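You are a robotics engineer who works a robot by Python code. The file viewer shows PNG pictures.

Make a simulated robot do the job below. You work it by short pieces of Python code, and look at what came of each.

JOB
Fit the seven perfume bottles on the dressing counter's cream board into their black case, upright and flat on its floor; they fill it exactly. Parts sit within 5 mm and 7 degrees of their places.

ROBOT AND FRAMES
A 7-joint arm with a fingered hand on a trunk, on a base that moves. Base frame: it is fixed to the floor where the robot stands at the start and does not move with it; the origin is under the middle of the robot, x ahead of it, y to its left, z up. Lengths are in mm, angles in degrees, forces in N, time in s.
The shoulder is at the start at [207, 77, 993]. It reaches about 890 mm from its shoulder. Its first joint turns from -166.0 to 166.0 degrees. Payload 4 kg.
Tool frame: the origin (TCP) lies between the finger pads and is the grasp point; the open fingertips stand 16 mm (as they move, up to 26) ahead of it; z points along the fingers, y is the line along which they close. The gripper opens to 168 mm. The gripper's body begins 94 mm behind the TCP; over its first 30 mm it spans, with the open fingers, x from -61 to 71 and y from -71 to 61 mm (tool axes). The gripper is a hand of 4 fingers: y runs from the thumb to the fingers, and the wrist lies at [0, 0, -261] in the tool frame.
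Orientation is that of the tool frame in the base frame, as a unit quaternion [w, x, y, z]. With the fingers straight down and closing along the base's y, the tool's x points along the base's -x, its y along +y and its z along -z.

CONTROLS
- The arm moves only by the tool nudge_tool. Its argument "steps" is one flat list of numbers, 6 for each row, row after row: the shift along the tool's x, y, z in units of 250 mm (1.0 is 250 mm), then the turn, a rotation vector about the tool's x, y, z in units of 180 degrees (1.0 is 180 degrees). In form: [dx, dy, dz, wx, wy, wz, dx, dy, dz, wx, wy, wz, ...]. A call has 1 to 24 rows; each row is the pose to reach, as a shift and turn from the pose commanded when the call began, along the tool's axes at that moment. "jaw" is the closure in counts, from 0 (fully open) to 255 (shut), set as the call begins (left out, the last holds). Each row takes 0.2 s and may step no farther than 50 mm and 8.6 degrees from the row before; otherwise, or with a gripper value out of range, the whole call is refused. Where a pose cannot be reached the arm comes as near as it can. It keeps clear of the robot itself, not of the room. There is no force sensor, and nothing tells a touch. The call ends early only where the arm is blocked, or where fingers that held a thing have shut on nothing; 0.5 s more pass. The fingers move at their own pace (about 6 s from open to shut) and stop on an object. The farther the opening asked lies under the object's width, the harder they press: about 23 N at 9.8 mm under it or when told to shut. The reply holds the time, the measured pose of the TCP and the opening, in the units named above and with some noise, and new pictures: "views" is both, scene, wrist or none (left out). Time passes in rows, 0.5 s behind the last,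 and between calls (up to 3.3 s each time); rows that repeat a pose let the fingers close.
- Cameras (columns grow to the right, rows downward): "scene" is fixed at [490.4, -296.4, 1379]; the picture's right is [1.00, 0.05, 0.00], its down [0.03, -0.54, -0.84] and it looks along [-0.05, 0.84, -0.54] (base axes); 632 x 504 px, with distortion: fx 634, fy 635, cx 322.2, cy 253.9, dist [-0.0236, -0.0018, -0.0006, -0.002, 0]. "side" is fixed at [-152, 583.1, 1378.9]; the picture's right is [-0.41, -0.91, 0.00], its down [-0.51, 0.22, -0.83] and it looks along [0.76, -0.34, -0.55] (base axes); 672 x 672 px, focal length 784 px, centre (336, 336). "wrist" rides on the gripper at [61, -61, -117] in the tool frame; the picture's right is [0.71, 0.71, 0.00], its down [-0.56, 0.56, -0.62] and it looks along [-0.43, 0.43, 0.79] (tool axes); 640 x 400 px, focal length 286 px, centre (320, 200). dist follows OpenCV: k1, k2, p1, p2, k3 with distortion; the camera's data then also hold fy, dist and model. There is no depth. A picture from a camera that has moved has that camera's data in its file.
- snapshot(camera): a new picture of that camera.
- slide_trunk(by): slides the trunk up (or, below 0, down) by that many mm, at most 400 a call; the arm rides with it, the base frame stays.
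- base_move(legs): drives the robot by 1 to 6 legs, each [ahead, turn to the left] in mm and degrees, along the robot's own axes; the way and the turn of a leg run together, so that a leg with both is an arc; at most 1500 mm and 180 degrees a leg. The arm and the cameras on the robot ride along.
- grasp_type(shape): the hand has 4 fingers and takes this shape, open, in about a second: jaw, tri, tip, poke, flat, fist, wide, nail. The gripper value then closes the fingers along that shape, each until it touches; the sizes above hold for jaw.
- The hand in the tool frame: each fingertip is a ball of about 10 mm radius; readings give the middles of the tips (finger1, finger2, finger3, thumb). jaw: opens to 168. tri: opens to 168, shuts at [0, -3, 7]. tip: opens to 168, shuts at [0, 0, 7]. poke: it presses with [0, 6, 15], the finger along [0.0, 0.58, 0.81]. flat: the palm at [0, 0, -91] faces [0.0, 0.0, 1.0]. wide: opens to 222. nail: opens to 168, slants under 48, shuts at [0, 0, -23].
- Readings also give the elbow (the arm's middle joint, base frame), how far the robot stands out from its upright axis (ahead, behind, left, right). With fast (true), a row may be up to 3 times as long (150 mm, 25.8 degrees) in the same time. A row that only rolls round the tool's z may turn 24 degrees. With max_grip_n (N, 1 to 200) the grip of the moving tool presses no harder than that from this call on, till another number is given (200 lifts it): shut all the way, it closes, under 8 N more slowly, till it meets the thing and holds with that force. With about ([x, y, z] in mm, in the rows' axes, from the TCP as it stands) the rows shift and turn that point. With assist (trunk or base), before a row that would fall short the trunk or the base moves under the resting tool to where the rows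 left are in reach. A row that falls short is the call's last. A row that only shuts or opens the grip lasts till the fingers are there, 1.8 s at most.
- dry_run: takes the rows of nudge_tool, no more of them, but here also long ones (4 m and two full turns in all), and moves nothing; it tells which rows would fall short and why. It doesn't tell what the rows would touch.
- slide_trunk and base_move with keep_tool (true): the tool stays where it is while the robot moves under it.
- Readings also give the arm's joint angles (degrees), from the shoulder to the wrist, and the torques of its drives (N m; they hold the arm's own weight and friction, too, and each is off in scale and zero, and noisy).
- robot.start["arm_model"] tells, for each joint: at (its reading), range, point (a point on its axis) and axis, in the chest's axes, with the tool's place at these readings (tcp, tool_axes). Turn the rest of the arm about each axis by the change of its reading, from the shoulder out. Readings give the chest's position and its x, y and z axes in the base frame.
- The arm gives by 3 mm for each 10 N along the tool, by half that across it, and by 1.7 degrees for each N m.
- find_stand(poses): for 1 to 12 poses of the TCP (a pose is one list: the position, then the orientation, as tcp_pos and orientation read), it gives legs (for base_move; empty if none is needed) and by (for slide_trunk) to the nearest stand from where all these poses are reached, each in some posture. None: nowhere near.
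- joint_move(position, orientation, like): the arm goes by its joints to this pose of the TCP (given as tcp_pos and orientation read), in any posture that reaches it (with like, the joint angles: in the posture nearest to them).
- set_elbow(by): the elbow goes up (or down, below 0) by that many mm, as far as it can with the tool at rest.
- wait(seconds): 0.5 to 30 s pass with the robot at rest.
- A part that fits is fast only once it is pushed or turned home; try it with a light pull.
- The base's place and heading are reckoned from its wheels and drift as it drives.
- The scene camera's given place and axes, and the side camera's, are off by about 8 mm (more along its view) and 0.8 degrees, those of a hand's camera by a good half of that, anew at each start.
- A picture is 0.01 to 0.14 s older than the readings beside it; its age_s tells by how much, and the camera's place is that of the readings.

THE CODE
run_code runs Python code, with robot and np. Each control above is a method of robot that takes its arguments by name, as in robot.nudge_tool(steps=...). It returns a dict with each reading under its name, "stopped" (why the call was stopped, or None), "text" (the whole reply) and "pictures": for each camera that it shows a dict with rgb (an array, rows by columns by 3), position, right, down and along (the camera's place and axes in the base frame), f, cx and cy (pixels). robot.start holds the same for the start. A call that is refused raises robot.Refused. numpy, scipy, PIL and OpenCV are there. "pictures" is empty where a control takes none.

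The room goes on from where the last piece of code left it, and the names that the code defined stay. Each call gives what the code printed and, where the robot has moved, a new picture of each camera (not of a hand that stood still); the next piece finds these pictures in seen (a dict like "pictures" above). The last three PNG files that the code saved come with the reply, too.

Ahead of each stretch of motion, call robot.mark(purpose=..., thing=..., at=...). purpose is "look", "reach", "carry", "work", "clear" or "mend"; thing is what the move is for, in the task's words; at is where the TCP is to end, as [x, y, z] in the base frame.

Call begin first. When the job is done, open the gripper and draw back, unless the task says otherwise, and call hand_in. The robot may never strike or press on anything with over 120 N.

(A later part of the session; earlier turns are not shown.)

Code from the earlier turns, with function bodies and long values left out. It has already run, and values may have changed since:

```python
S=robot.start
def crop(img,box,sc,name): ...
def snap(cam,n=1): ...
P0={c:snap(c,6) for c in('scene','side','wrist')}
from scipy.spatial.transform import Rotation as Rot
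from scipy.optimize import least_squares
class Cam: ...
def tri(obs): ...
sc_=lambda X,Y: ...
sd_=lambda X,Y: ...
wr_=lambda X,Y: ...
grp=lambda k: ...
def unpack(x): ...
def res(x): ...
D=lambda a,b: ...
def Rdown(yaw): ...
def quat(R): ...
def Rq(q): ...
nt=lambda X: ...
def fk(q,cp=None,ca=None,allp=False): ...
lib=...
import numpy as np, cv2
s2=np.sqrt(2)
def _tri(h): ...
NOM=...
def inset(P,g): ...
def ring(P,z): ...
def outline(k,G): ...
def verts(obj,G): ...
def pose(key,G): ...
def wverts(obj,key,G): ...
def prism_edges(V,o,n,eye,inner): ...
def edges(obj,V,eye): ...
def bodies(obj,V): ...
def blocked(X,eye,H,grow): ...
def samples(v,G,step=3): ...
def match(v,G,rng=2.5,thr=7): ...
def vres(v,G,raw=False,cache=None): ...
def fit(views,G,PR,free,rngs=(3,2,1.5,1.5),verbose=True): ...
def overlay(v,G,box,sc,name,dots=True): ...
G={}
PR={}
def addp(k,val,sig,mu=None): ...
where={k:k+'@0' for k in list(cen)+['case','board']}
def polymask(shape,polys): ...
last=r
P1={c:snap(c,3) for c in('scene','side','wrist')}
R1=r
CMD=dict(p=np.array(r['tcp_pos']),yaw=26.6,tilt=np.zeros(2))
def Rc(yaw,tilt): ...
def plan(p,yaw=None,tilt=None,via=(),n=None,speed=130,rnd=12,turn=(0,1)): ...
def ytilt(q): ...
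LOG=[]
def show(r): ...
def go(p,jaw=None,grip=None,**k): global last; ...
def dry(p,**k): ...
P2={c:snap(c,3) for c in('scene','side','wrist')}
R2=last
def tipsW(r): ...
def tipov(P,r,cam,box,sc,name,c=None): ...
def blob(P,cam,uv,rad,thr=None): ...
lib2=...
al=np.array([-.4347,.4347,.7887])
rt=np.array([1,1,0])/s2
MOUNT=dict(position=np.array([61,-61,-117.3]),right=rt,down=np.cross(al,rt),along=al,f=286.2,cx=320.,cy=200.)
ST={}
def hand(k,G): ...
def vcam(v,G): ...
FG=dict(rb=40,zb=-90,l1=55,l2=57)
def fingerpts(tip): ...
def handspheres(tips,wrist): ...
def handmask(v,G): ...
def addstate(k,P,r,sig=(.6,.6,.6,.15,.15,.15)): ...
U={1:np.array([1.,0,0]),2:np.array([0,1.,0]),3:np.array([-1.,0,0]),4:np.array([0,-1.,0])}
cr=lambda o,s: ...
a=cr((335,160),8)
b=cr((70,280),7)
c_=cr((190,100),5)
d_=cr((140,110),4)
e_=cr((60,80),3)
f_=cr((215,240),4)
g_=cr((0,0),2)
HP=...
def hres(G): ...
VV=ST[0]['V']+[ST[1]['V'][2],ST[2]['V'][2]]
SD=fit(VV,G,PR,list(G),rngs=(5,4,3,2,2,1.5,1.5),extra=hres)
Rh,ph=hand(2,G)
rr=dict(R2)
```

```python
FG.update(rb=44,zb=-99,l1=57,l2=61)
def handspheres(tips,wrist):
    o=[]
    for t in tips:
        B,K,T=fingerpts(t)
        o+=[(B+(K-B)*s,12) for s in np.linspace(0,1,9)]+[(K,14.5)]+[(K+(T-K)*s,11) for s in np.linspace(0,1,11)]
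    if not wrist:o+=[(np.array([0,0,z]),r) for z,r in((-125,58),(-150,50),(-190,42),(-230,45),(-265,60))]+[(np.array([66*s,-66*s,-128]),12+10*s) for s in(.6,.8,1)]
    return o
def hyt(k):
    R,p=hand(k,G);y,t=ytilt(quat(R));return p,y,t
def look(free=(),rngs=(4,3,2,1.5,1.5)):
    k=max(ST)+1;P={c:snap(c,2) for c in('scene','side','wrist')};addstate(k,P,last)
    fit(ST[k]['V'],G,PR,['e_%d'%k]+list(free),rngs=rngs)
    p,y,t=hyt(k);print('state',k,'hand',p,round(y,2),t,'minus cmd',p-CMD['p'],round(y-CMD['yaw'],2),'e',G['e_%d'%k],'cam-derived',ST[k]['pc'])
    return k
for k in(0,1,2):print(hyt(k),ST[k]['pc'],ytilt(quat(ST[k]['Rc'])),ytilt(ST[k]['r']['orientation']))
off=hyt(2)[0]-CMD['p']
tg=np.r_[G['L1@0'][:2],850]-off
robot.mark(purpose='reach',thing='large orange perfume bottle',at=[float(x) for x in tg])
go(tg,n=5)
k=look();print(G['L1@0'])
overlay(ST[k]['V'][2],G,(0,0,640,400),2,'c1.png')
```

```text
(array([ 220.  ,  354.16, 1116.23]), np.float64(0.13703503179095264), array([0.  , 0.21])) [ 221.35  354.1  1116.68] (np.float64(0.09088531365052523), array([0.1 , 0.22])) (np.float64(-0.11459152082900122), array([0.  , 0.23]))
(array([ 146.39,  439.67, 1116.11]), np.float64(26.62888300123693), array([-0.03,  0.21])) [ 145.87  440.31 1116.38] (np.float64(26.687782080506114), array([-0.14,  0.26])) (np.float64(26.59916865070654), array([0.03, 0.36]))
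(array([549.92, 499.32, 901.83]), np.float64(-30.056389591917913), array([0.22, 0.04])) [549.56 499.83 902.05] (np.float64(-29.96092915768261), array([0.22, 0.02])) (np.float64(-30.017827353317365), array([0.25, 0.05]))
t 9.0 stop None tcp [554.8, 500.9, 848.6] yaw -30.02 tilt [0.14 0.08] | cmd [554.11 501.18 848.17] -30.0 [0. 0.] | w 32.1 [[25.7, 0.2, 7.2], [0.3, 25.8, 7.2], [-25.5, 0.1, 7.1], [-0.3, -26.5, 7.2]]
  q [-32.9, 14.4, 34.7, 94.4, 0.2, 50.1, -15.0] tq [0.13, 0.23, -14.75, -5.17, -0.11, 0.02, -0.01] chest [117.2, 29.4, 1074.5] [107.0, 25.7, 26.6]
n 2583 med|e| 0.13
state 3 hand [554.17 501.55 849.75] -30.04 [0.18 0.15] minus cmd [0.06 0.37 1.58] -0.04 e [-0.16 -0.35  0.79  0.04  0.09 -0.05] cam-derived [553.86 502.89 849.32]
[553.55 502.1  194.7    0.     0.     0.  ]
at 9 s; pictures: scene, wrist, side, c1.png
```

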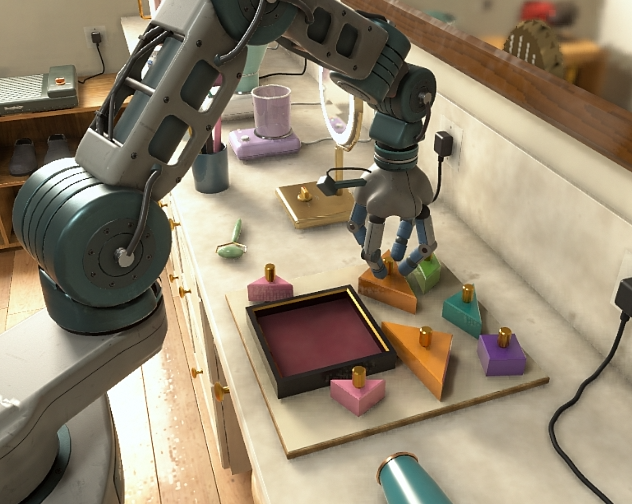

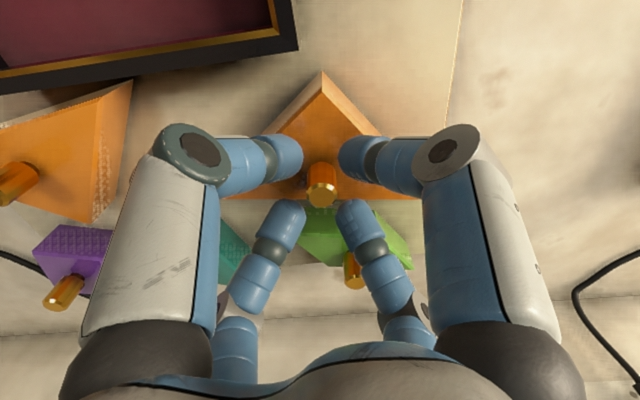

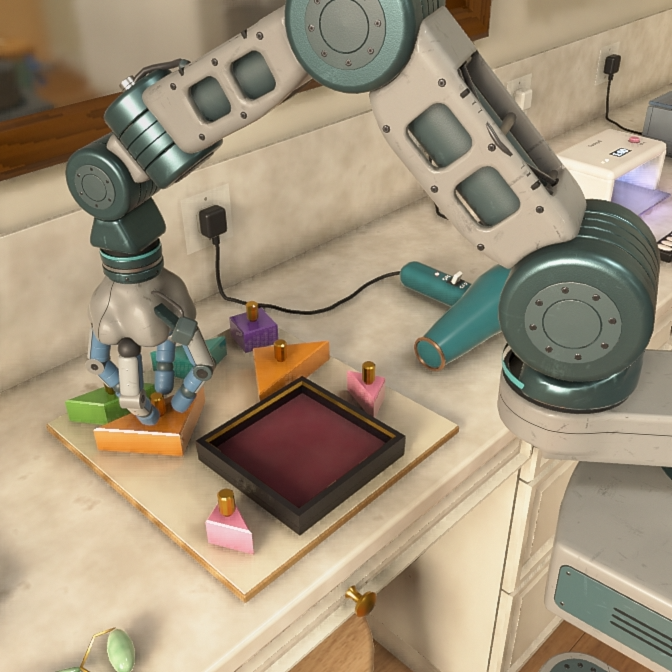

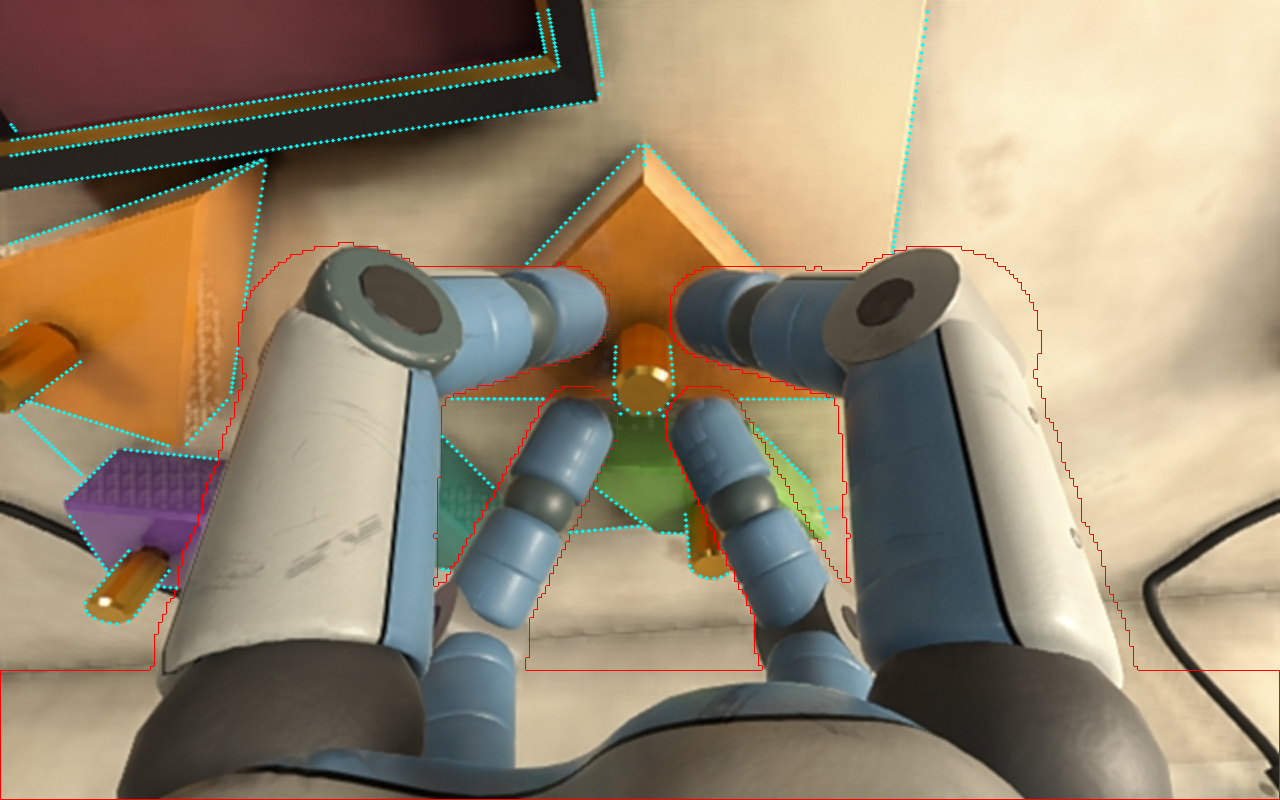

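```python
def grip(jaw,n=1,f=None):
    global last
    a={} if f is None else dict(max_grip_n=f)
    r=robot.nudge_tool(steps=[0.]*6*n,jaw=jaw,**a);last=r;LOG.append((dict(CMD),r));show(r);return r
def setpose(key,R,t,sig):
    z=R[:,2];tl=np.degrees([-z[1],z[0]]);Rz=Rot.from_rotvec(np.radians([*tl,0])).as_matrix().T@R
    addp(key,[t[0],t[1],np.degrees(np.arctan2(Rz[1,0],Rz[0,0])),t[2]-G['zb'][0]-(G['cs'][5] if '@c' in key else 0),*tl],sig)
VV=ST[0]['V']+[ST[i]['V'][2] for i in(1,2,3)]
SD=fit(VV,G,PR,list(G),rngs=(2,1.5,1.5),extra=hres)
for k in('L','g','zb','ps','cs','d_wrist','L1@0','case@0'):print(k,G[k],SD[k])
grip(255,f=15)
addp('L1@g',G['L1@0'],[2,2,3,1,1.5,1.5]);where['L1']='L1@g'
k=look(['L1@g']);print(G['L1@g'])
overlay(ST[k]['V'][2],G,(160,30,480,280),4,'c1.png')
```

```text
n 4226 med|e| 0.125
L [140.9] [1.29]
g [0.58] [0.21]
zb [794.35] [2.]
ps [31.88  1.96  1.1 ] [0.34 0.34 0.17]
cs [80.52 27.63 73.3  70.58 24.7  12.14] [0.13 0.17 0.12 0.12 0.17 0.17]
d_wrist [-0.53 -1.84 -0.77 -0.13  0.11  0.01] [0.17 1.21 1.57 0.07 0.08 0.09]
L1@0 [553.69 502.31 194.68   0.     0.     0.  ] [0.46 0.42 0.11 0.   0.   0.  ]
case@0 [454.23 370.96  22.69   0.     0.     0.  ] [0.43 0.41 0.09 0.   0.   0.  ]
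t 10.8 stop None tcp [555.0, 501.1, 848.5] yaw -30.02 tilt [0.14 0.08] | cmd [554.11 501.18 848.17] -30.0 [0. 0.] | w 10.7 [[16.0, -0.6, 6.6], [0.3, 14.3, 6.1], [-13.5, 0.3, 6.2], [0.1, -13.7, 6.9]]
  q [-32.9, 14.4, 34.8, 94.3, 0.2, 50.2, -15.0] tq [-0.37, -0.09, -14.75, -5.99, -0.31, -0.14, 0.04] chest [117.2, 29.4, 1074.5] [107.0, 25.7, 26.6]
n 2485 med|e| 0.132
state 4 hand [554.66 501.9  849.31] -30.02 [0.23 0.17] minus cmd [0.55 0.73 1.15] -0.02 e [ 0.15 -0.25  0.47  0.08  0.11 -0.02] cam-derived [554.01 503.2  849.19]
[554.01 503.05 194.84  -0.01   0.34   0.11]
at 11 s; pictures: scene, wrist, side, c1.png
```

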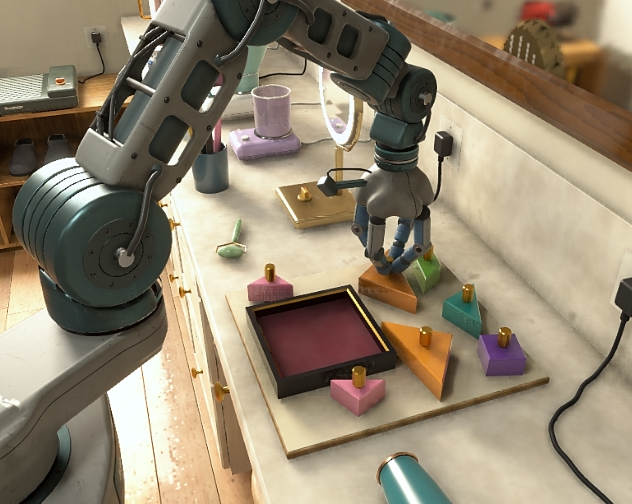

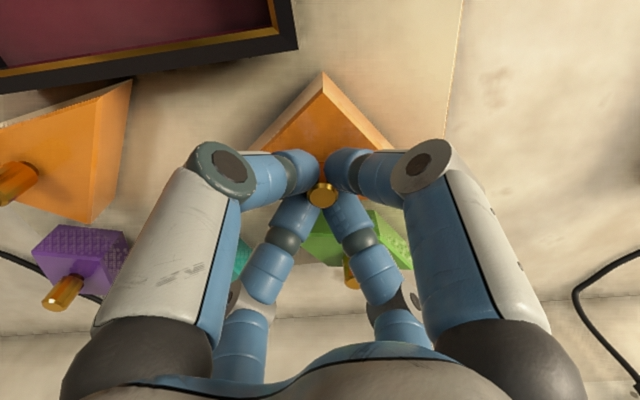

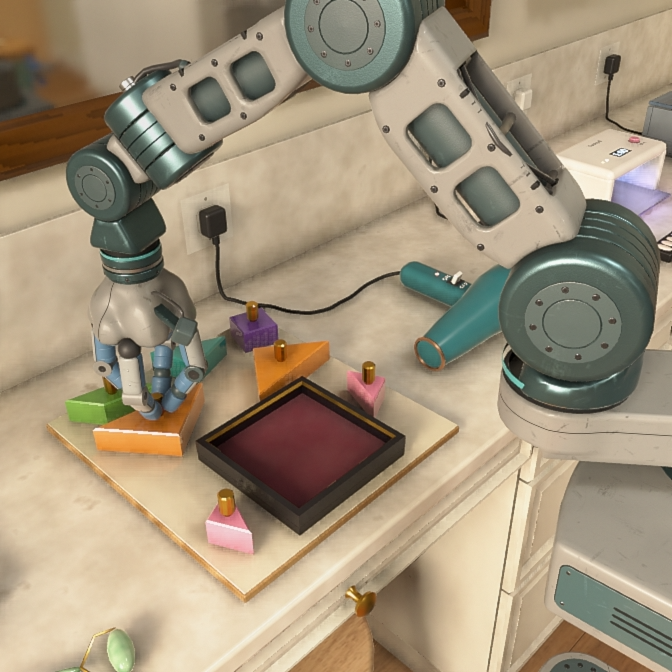

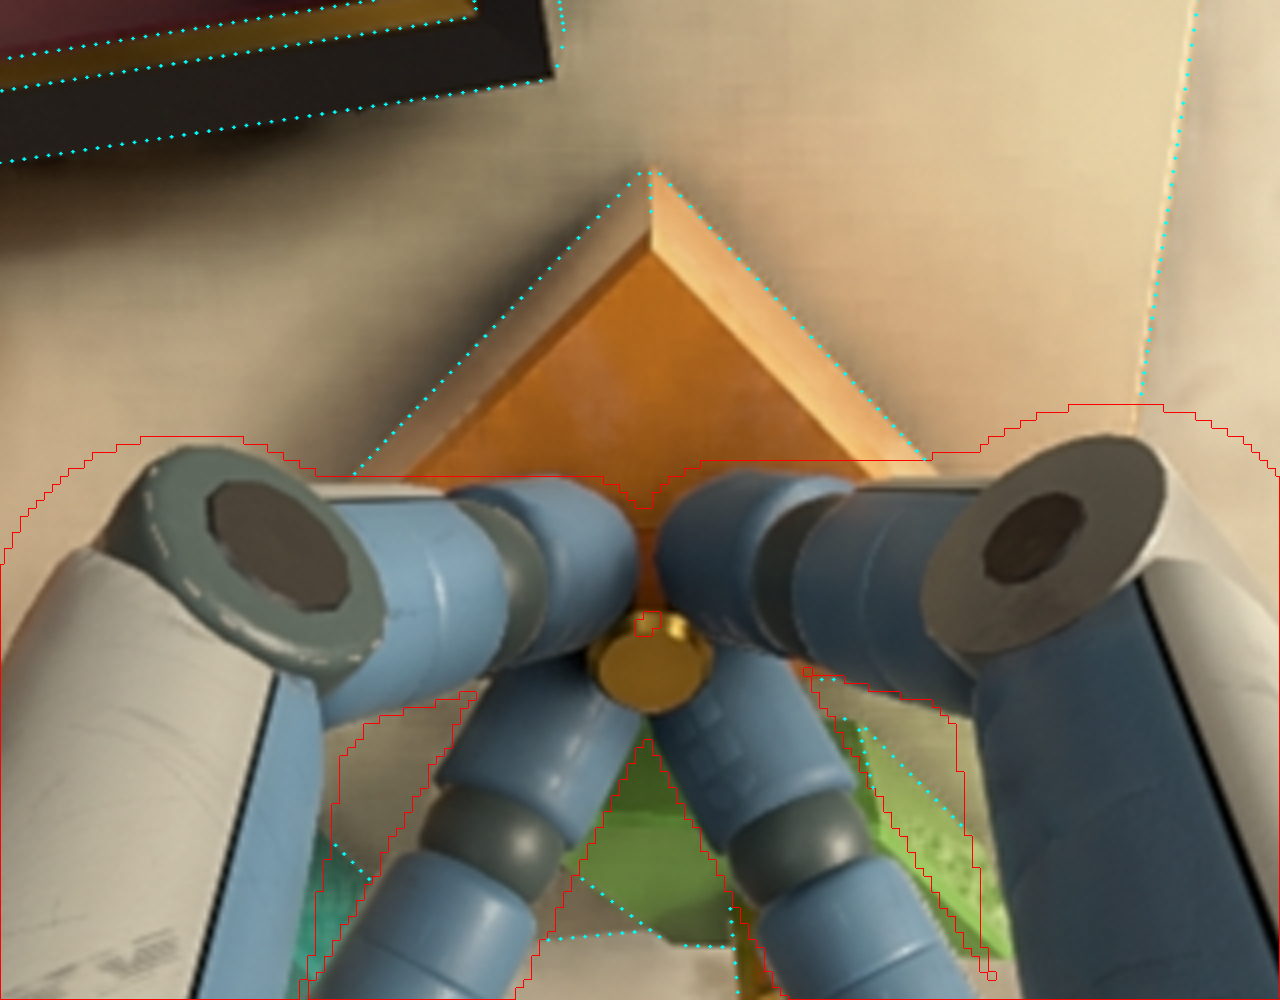

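```python
from scipy.optimize import linprog
LAY={'L1':(4/3,0,180),'L2':(0,-4/3,90),'P':(-1.5,-.5,90),'S1':(-2/3,0,0),'Q':(0,1,-45),'S2':(1,5/3,-90),'M':(-4/3,4/3,135)}
R2d=lambda a:np.array([[np.cos(np.radians(a)),-np.sin(np.radians(a))],[np.sin(np.radians(a)),np.cos(np.radians(a))]])
def poly(k,p): return outline(k[0],G)@R2d(p[2]).T+p[:2]
def sep(A,B):
    best=(-1e9,None)
    for X,Y,s in((A,B,1),(B,A,-1)):
        e=np.roll(X,-1,0)-X;n=np.c_[e[:,1],-e[:,0]]/np.linalg.norm(e,axis=1)[:,None]
        for i in range(len(X)):
            d=((Y-X[i])@n[i]).min()
            if d>best[0]:best=(d,s*n[i])
    return best
def nominal(): return {k:np.array([v[0]*G['L'][0]/4,v[1]*G['L'][0]/4,v[2]]) for k,v in LAY.items()}
def gaps(T,only=None):
    ks=list(T);o={}
    for i,a in enumerate(ks):
        A=poly(a,T[a])
        if only in(None,a):
            for nm,g in zip(('+n','+t','-n','-t'),np.r_[G['cs'][3]-A.max(0),G['cs'][3]+A.min(0)]):
                if g<6:o[a+nm]=round(float(g),2)
        for b in ks[i+1:]:
            d=sep(A,poly(b,T[b]))[0]
            if d<6 and only in(None,a,b):o[a+'|'+b]=round(float(d),2)
    return o
def layout(fixed={},ww=.35):
    T=nominal();T.update({k:np.array(v[:3]) for k,v in fixed.items()});fr=[k for k in T if k not in fixed];rows=[]
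    def row(a,n,b=None):
        r=np.zeros(2*len(fr))
        if a in fr:r[2*fr.index(a):2*fr.index(a)+2]-=n
        if b in fr:r[2*fr.index(b):2*fr.index(b)+2]+=n
        return r
    ks=list(T)
    for i,a in enumerate(ks):
        A=poly(a,T[a])
        for n in([1,0],[0,1],[-1,0],[0,-1]):rows.append((row(a,np.array(n)),G['cs'][3]-(A@n).max(),ww))
        for b in ks[i+1:]:
            d,n=sep(A,poly(b,T[b]));rows.append((row(a,n,b),d,1))
    rows=[r for r in rows if r[1]<6 and abs(r[0]).sum()>0];A=np.array([r[0] for r in rows]);d=np.array([r[1] for r in rows]);w=np.array([r[2] for r in rows])
    x=least_squares(lambda x:np.r_[np.exp(-(d+A@x+(1-w)*1.3)/.5),x*.005],np.zeros(2*len(fr))).x
    for i,k in enumerate(fr):T[k][:2]+=x[2*i:2*i+2]
    return T
def c2w(p): c=G[where['case']];return np.r_[c[:2]+R2d(c[2])@np.array(p[:2]),p[2]+c[2]]
def w2c(key):
    c=G[where['case']];p=G[key];k=key.split('@')[0];y=p[2]-c[2];y=(y-LAY[k][2]+180)%360-180+LAY[k][2]
    return np.r_[R2d(-c[2])@(p[:2]-c[:2]),y]
T=layout();print(T,gaps(T))
def inhand(k,key):
    Rh,ph=hand(k,G);R,t=pose(key,G);return Rh.T@R,Rh.T@(t-ph)
def cmd_for(k,key,pw,h,tilt=None):
    # command that brings the held piece (pose key in state k) to xy, yaw pw and its bottom h over the board
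    c=ST[k]['cmd'];R,t=pose(key,G);rel=Rc(c['yaw'],c['tilt']).T@(t-c['p'])
    yaw=c['yaw']+(pw[2]-G[key][2]+180)%360-180;tilt=c['tilt'] if tilt is None else tilt
    return np.r_[pw[:2],G['zb'][0]+h]-Rc(yaw,tilt)@rel,yaw
def check(p,held=None,rad=None,**kw):
    rows,new=plan(p,**kw);R0=Rc(CMD['yaw'],CMD['tilt']);rows=np.vstack([np.zeros(6),rows]);worst={}
    W={o:wverts(o,k,G) for o,k in where.items() if o not in(held,'board')};B={o:bodies(o,V) for o,V in W.items()}
    tips=last['fingertips'] if rad is None else [U[i]*rad+[0,0,7] for i in U]
    hs=handspheres(tips,False);HX=np.array([h[0] for h in hs]);HR=np.array([h[1] for h in hs])-1
    if held:
        V=(wverts(held,where[held],G)-CMD['p'])@R0;n=len(NOM[held[0]]);E=np.vstack([np.linspace(V[i],V[(i+1)%n],40) for i in range(n)]);E=np.vstack([E,(E+E.mean(0))/2])
    for s in np.linspace(0,len(rows)-1,4*len(rows)):
        r=np.array([np.interp(s,range(len(rows)),rows[:,j]) for j in range(6)]);q=CMD['p']+R0@r[:3]*250;R=R0@Rot.from_rotvec(r[3:]*np.pi).as_matrix()
        for o in B:
            for H in B[o]:
                d=(((HX@R.T+q)@H[:,:3].T+H[:,3]).max(1)-HR).min();worst['hand-'+o]=min(d,worst.get('hand-'+o,1e9))
                if held:d=((E@R.T+q)@H[:,:3].T+H[:,3]).max(1).min();worst['part-'+o]=min(d,worst.get('part-'+o,1e9))
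    print('clear',{k:round(float(v),1) for k,v in worst.items() if v<15},'rows',len(rows)-1);return min(worst.values())
def lookheld(nm,k0,sig=(1.5,1.5,2,1.5,1.5,1.5)):
    Ri,ti=inhand(k0,where[nm]);k=max(ST)+1;key='%s@h%d'%(nm,k);where[nm]=key
    P={c:snap(c,2) for c in('scene','side','wrist')};addstate(k,P,last);Rh,ph=hand(k,G);setpose(key,Rh@Ri,ph+Rh@ti,sig)
    SD=fit(ST[k]['V'],G,PR,['e_%d'%k,key],rngs=(4,3,2,1.5,1.5))
    p,y,t=hyt(k);print('state',k,'hand',p,round(y,2),t,'minus cmd',p-CMD['p'],round(y-CMD['yaw'],2))
    R2_,t2=inhand(k,key);print(key,G[key],'sd',SD[key],'\n slip in hand',t2-ti,np.degrees(Rot.from_matrix(R2_@Ri.T).as_rotvec()),'\n in case',w2c(key),'err',w2c(key)-T[nm])
    return k
def ovs(k):
    overlay(ST[k]['V'][0],G,(235,240,415,405),6,'c1.png');overlay(ST[k]['V'][1],G,(185,330,415,540),5,'c2.png');overlay(ST[k]['V'][2],G,(100,0,540,300),3,'c3.png')
kg=k
tg,yw=cmd_for(kg,'L1@g',c2w(T['L1']),32);p0=CMD['p'].copy()
kw=dict(yaw=yw,via=[p0+[0,0,50],np.r_[tg[:2],p0[2]+50]],rnd=10,speed=90,turn=(.2,.85))
print(tg,yw);c=check(tg,'L1',**kw)
if c>3:
    robot.mark(purpose='carry',thing='large orange perfume bottle',at=[float(x) for x in tg-[0,0,20]])
    go(tg,**kw);k=lookheld('L1',kg);ovs(k)
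```

```text
{'L1': array([ 47.29,  -0.41, 180.  ]), 'L2': array([ -0.01, -47.32,  90.  ]), 'P': array([-53.04, -17.76,  90.  ]), 'S1': array([-23.5 ,   0.13,   0.  ]), 'Q': array([  0.33,  35.33, -45.  ]), 'S2': array([ 35.73,  58.93, -90.  ]), 'M': array([-47.15,  47.15, 135.  ])} {'L1+n': 0.36, 'L1+t': 1.88, 'L1-t': 1.06, 'L1|L2': 1.31, 'L1|S1': 1.76, 'L1|Q': 1.53, 'L1|S2': 1.46, 'L2+n': 1.48, 'L2-n': 1.46, 'L2-t': 0.34, 'L2|P': 1.4, 'L2|S1': 1.48, 'L2|Q': 1.73, 'P-n': 0.5, 'P-t': 1.36, 'P|S1': 1.34, 'P|Q': 2.54, 'P|M': 1.39, 'S1|Q': 1.43, 'S1|M': 2.17, 'Q+t': 0.89, 'Q|S2': 1.4, 'Q|M': 1.62, 'S2+n': 1.04, 'S2+t': 0.5, 'S2|M': 2.54, 'M+t': 0.54, 'M-n': 0.54}
[498.37 386.98 880.17] -22.14713050601992
clear {'part-L2': 12.8, 'hand-case': 14.5, 'part-case': 5.7} rows 13
t 14.6 stop None tcp [498.1, 387.2, 878.5] yaw -22.26 tilt [ 0.34 -0.07] | cmd [498.37 386.98 880.17] -22.15 [0. 0.] | w 10.5 [[16.0, -0.6, 6.6], [0.3, 14.3, 6.1], [-12.8, -0.2, 6.1], [0.1, -13.7, 6.9]]
  q [-33.9, 23.4, 9.8, 126.1, 0.0, 43.1, -30.7] tq [-0.08, 0.16, -9.85, -5.47, -0.11, 0.07, 0.03] chest [117.2, 29.4, 1074.6] [107.0, 25.7, 26.6]
n 2437 med|e| 0.135
state 5 hand [496.9  388.33 879.21] -22.13 [ 0.36 -0.16] minus cmd [-1.47  1.35 -0.97] 0.02
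L1@h5 [ 497.37  389.08 -157.33   30.08   -0.49   -1.39] sd [0.09 0.09 0.12 0.16 0.24 0.36] 
 slip in hand [-1.03 -0.07 -0.2 ] [ 0.45 -1.46  0.05] 
 in case [ 46.79   0.07 179.98] err [-0.5   0.48 -0.02]
at 15 s; pictures: scene, wrist, side, c1.png, c2.png, c3.png
```

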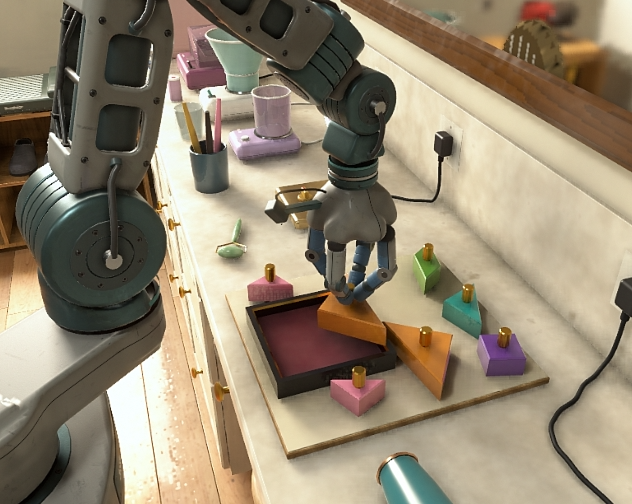

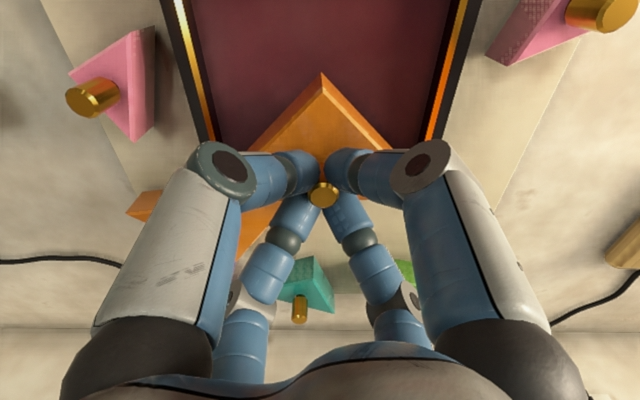

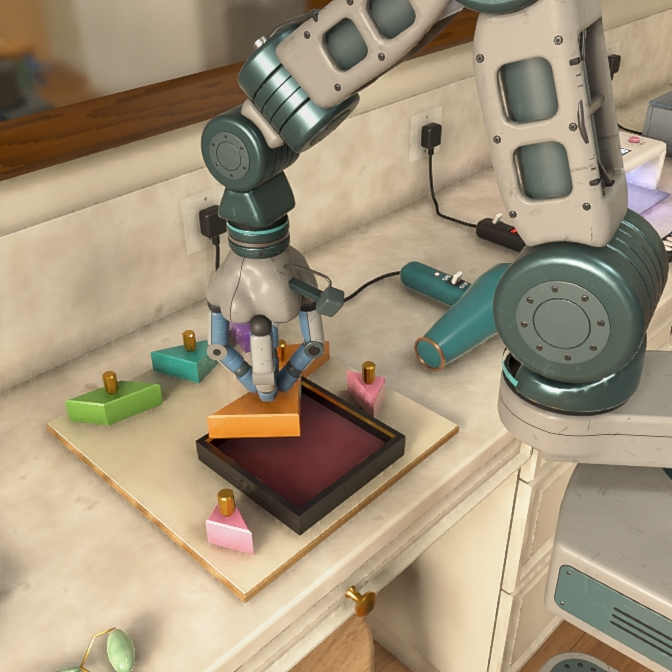

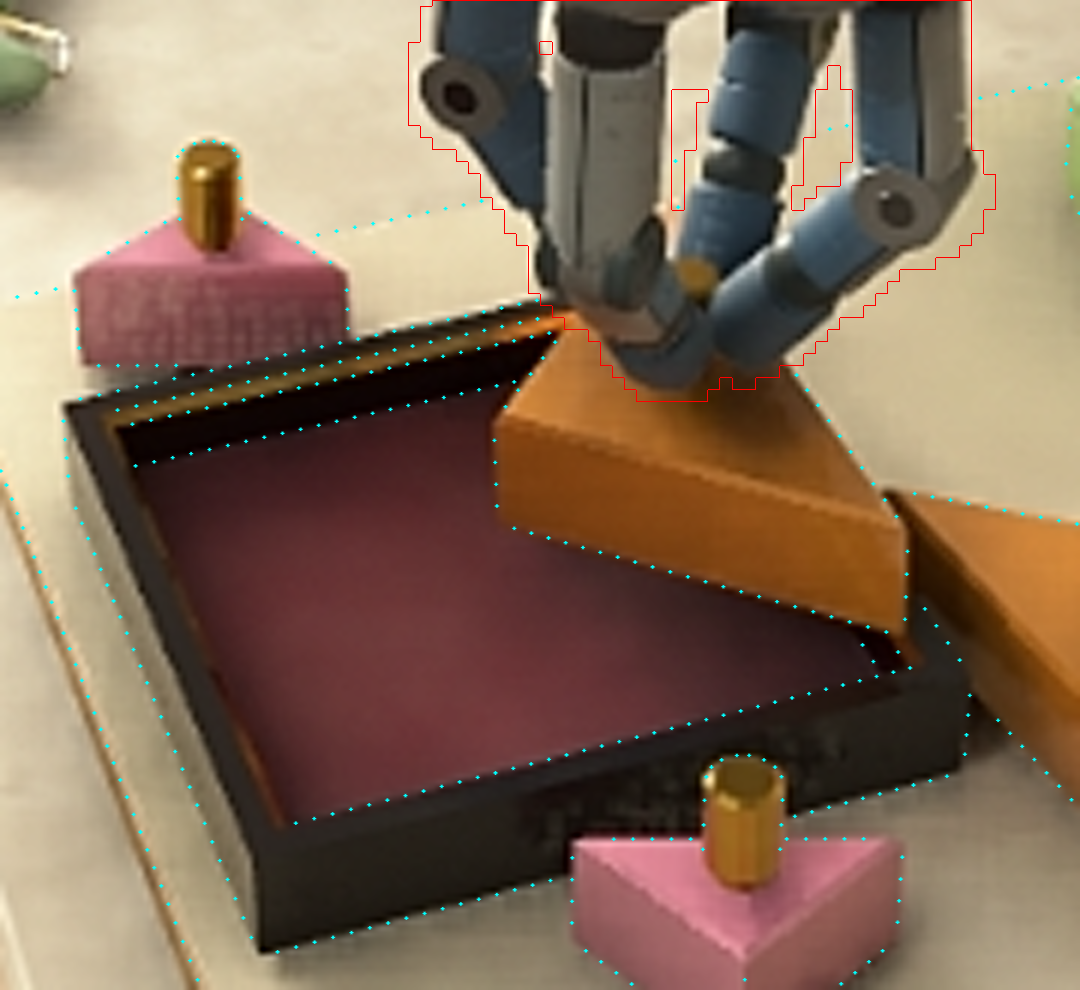

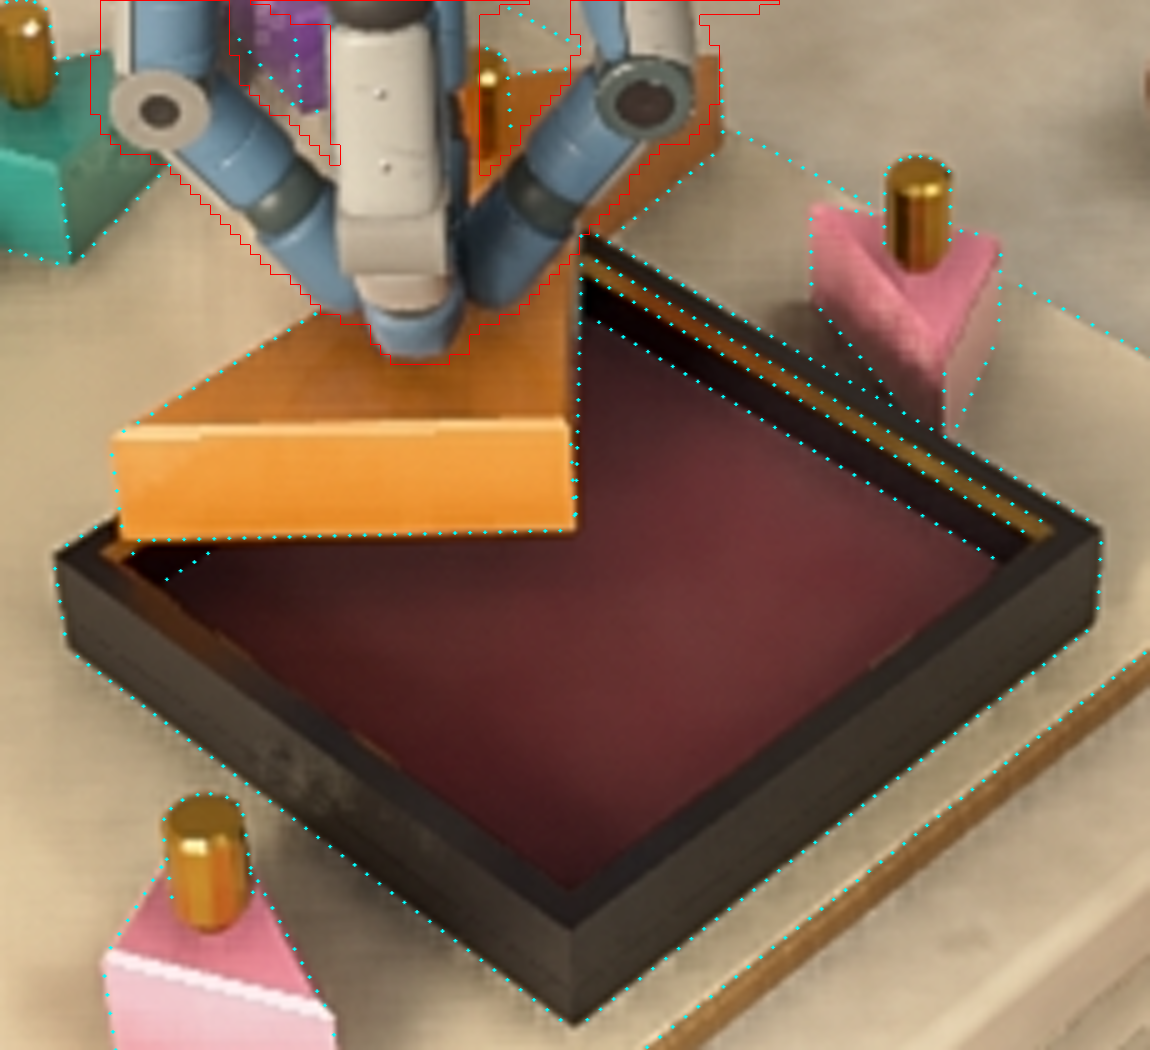

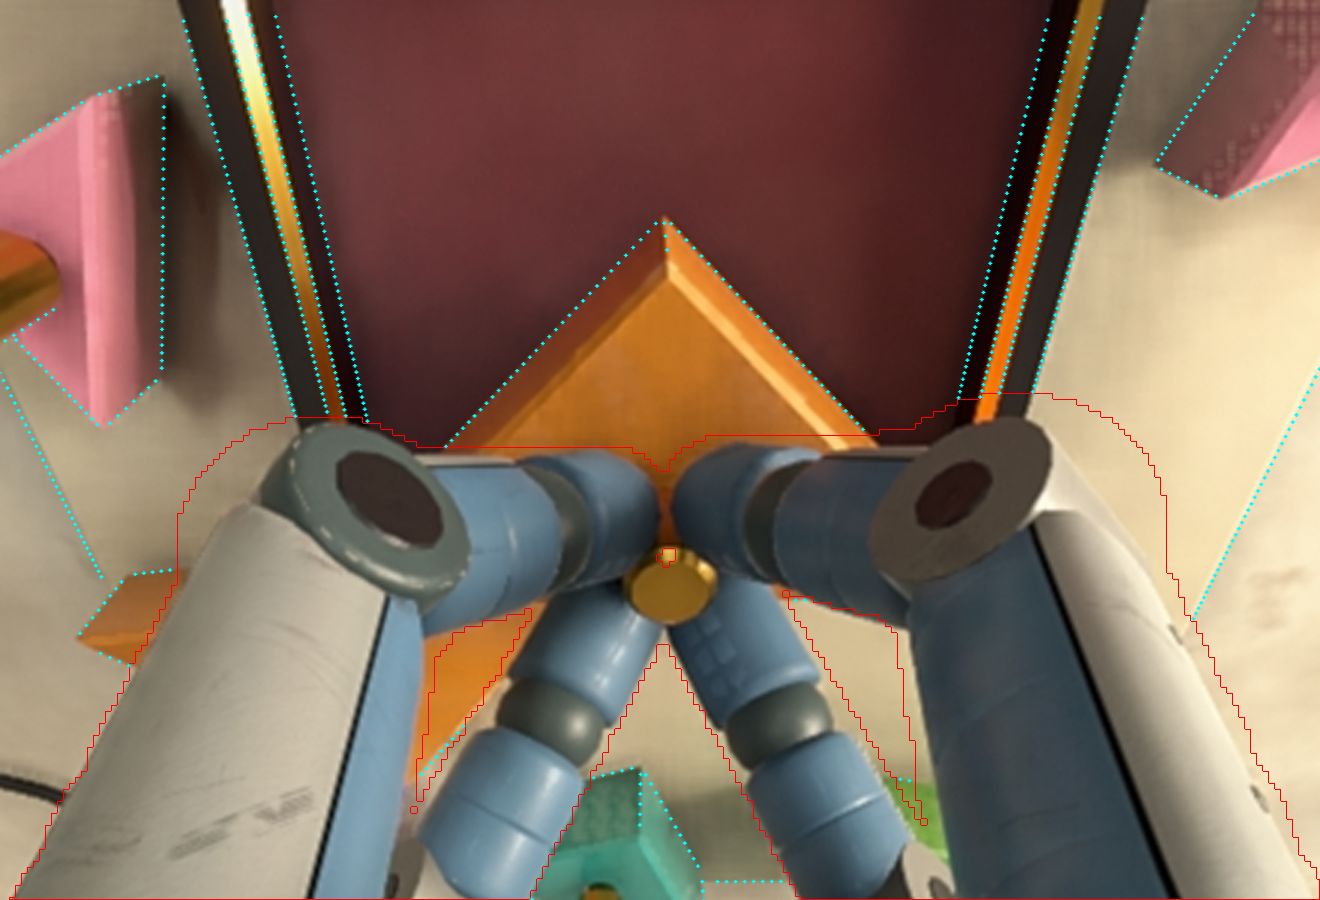

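```python
src=lib[lib.index('def match('):lib.index('def vres(')]
src=src.replace("        if ok.any():out[o]={a_","""        lum=pr@np.array([.3,.59,.11]);l0=lum[r,np.clip(k+2-5,0,len(ds)-1)];l1=lum[r,np.clip(k+2+5,0,len(ds)-1)];m['c']=(l1-l0)/(abs(l1+l0)+10)
        if ok.any():out[o]={a_""");exec(src)
src=lib[lib.index('def vres('):lib.index('def fit(')].replace("*m['N']).sum(1)","*m['N']).sum(1)-m['c']*G['eb'][('scene','side','wrist').index(v['cam'])]");exec(src)
addp('eb',[0,0,0],1)
def gfit(sts,show_=True):
    VV=ST[0]['V']+[ST[i]['V'][2] for i in(1,2,3)]+[v for i in sts for v in ST[i]['V']]
    used={k for v in VV for k in v['objs'].values()}|{v['e'] for v in VV}
    fr=[k for k in G if k in used or not('@' in k or k[:2]=='e_')]
    SD=fit(VV,G,PR,fr,rngs=(2,1.5,1.5),extra=hres)
    if show_:
        for k in('L','g','zb','ps','cap','cs','eb','d_wrist','d_scene','d_side','case@0'):print(k,G[k],SD[k])
gfit([4,5]);print(G['L1@g'],G['L1@0'],G['L1@h5'],w2c('L1@h5'));T=layout();print(T,gaps(T))
for i in(3,4,5):print(hyt(i),G['e_%d'%i])
a=ST[4]['V'][2]['pic']['rgb'];b=ST[5]['V'][2]['pic']['rgb']
crop(np.hstack([a[60:220,250:400],b[60:220,250:400]]),(0,0,300,160),5,'c1.png')
```

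```text
n 9170 med|e| 0.1
L [140.35] [1.08]
g [0.45] [0.18]
zb [793.99] [1.98]
ps [32.33  2.28  1.18] [0.25 0.27 0.1 ]
cap [ 7.81 25.29] [0.03 0.24]
cs [80.72 27.91 73.23 70.72 25.32 11.98] [0.12 0.12 0.1  0.1  0.12 0.12]
eb [0.18 0.5  0.6 ] [0.04 0.05 0.05]
d_wrist [-0.61 -1.87 -1.07 -0.14  0.14 -0.01] [0.15 1.2  1.55 0.06 0.07 0.07]
d_scene [ 6.75  1.73  2.71 -0.14 -0.01  0.25] [1.19 1.71 1.59 0.04 0.07 0.04]
d_side [-1.53 -0.49 -9.65  0.12 -0.73  0.43] [0.81 1.65 1.52 0.03 0.06 0.05]
case@0 [454.16 370.89  22.71   0.     0.     0.  ] [0.34 0.3  0.07 0.   0.   0.  ]
[554.02 503.07 194.83  -0.01   0.26   0.14] [553.7  502.36 194.68   0.     0.     0.  ] [ 497.52  389.1  -157.36   30.3    -0.42   -1.38] [ 47.03   0.05 179.93]
{'L1': array([ 47.42,  -0.24, 180.  ]), 'L2': array([  0.33, -47.43,  90.  ]), 'P': array([-53.1 , -18.05,  90.  ]), 'S1': array([-23.45,  -0.39,   0.  ]), 'Q': array([  0.29,  35.3 , -45.  ]), 'S2': array([ 35.74,  58.99, -90.  ]), 'M': array([-47.2,  47.2, 135. ])} {'L1+n': 0.37, 'L1+t': 1.9, 'L1-t': 1.43, 'L1|L2': 1.44, 'L1|S1': 1.54, 'L1|Q': 1.49, 'L1|S2': 1.46, 'L2+n': 1.34, 'L2-n': 2.0, 'L2-t': 0.36, 'L2|P': 1.55, 'L2|S1': 1.39, 'L2|Q': 1.57, 'P-n': 0.49, 'P-t': 1.04, 'P|S1': 1.31, 'P|Q': 2.51, 'P|M': 1.47, 'S1|Q': 1.61, 'S1|M': 2.42, 'Q+t': 0.98, 'Q|S2': 1.41, 'Q|M': 1.54, 'S2+n': 1.03, 'S2+t': 0.5, 'S2|M': 2.37, 'M+t': 0.57, 'M-n': 0.57}
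(array([554.43, 501.76, 849.13]), np.float64(-30.010029928936962), array([0.17, 0.09])) [ 0.1  -0.14  0.17  0.02  0.03 -0.02]
(array([554.77, 501.93, 849.  ]), np.float64(-30.0237638324226), array([0.21, 0.13])) [ 0.26 -0.22  0.15  0.06  0.06 -0.03]
(array([497.07, 388.44, 879.03]), np.float64(-22.156504567831057), array([ 0.27, -0.15])) [-0.64  0.26  0.37 -0.03 -0.09  0.06]
at 15 s; pictures: c1.png
```

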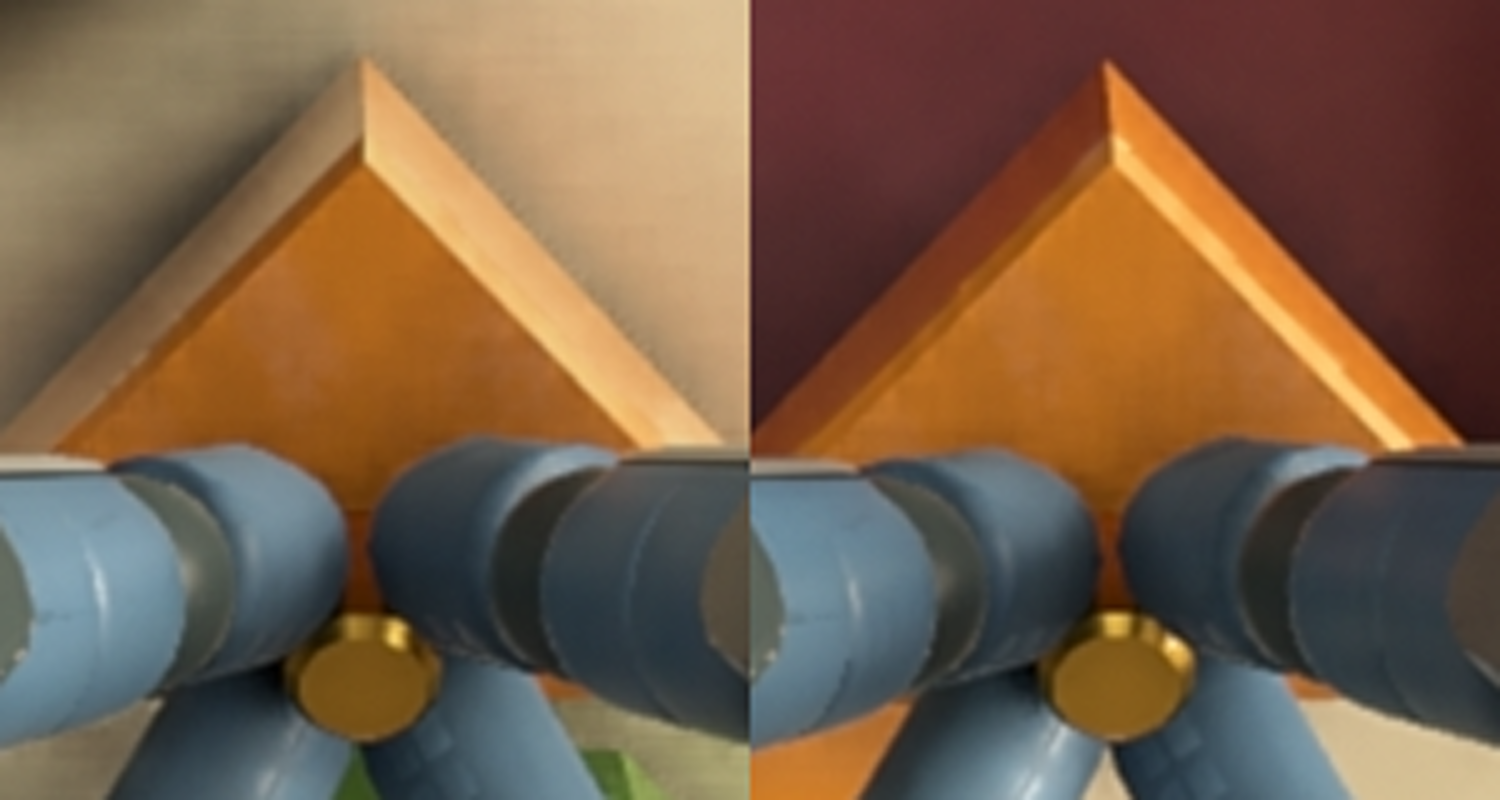

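```python
def lower(nm,k,h,off=(0,0),lev=.8,via_h=None,via_off=None,n=5):
    key=where[nm];tl=CMD['tilt']-lev*G[key][4:6]
    tg,yw=cmd_for(k,key,c2w(T[nm]+np.r_[off,0]),h,tl);via=[]
    if via_h is not None:via=[cmd_for(k,key,c2w(T[nm]+np.r_[o,0]),hh,tl)[0] for hh,o in zip(via_h,via_off)]
    print('move',tg-CMD['p'],round(yw-CMD['yaw'],2),tl)
    go(tg,yaw=yw,tilt=tl,n=n,via=via,rnd=1,turn=(0,.3 if via else 1))
    return lookheld(nm,k,sig=(1,1,1.5,1,1,1))
k=lower('L1',5,G['cs'][5]-.5,off=(-.1,0));ovs(k)
```

```text
move [  1.46  -0.48 -18.85] 0.07 [0.33 1.1 ]
t 16.2 stop None tcp [498.5, 388.0, 859.9] yaw -22.26 tilt [0.56 1.06] | cmd [499.83 386.5  861.32] -22.08 [0.33 1.1 ] | w 10.5 [[16.0, -0.6, 6.6], [0.3, 14.3, 6.1], [-12.8, -0.2, 6.1], [0.1, -13.7, 6.9]]
  q [-33.1, 23.4, 13.2, 126.2, -1.3, 40.4, -30.7] tq [-0.28, 0.12, -9.83, -4.32, -0.32, 0.21, 0.06] chest [117.2, 29.3, 1074.6] [107.0, 25.7, 26.6]
n 2391 med|e| 0.106
state 6 hand [497.85 388.12 860.47] -22.15 [0.62 1.05] minus cmd [-1.98  1.62 -0.85] -0.07
L1@h6 [ 496.95  389.39 -157.32   11.96    0.26   -0.01] sd [0.1  0.11 0.13 0.22 0.27 0.46] 
 slip in hand [ 0.3   0.19 -0.21] [-0.24  0.28 -0.03] 
 in case [ 46.61   0.54 179.97] err [-0.81  0.78 -0.03]
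at 16 s; pictures: scene, wrist, side, c1.png, c2.png, c3.png
```

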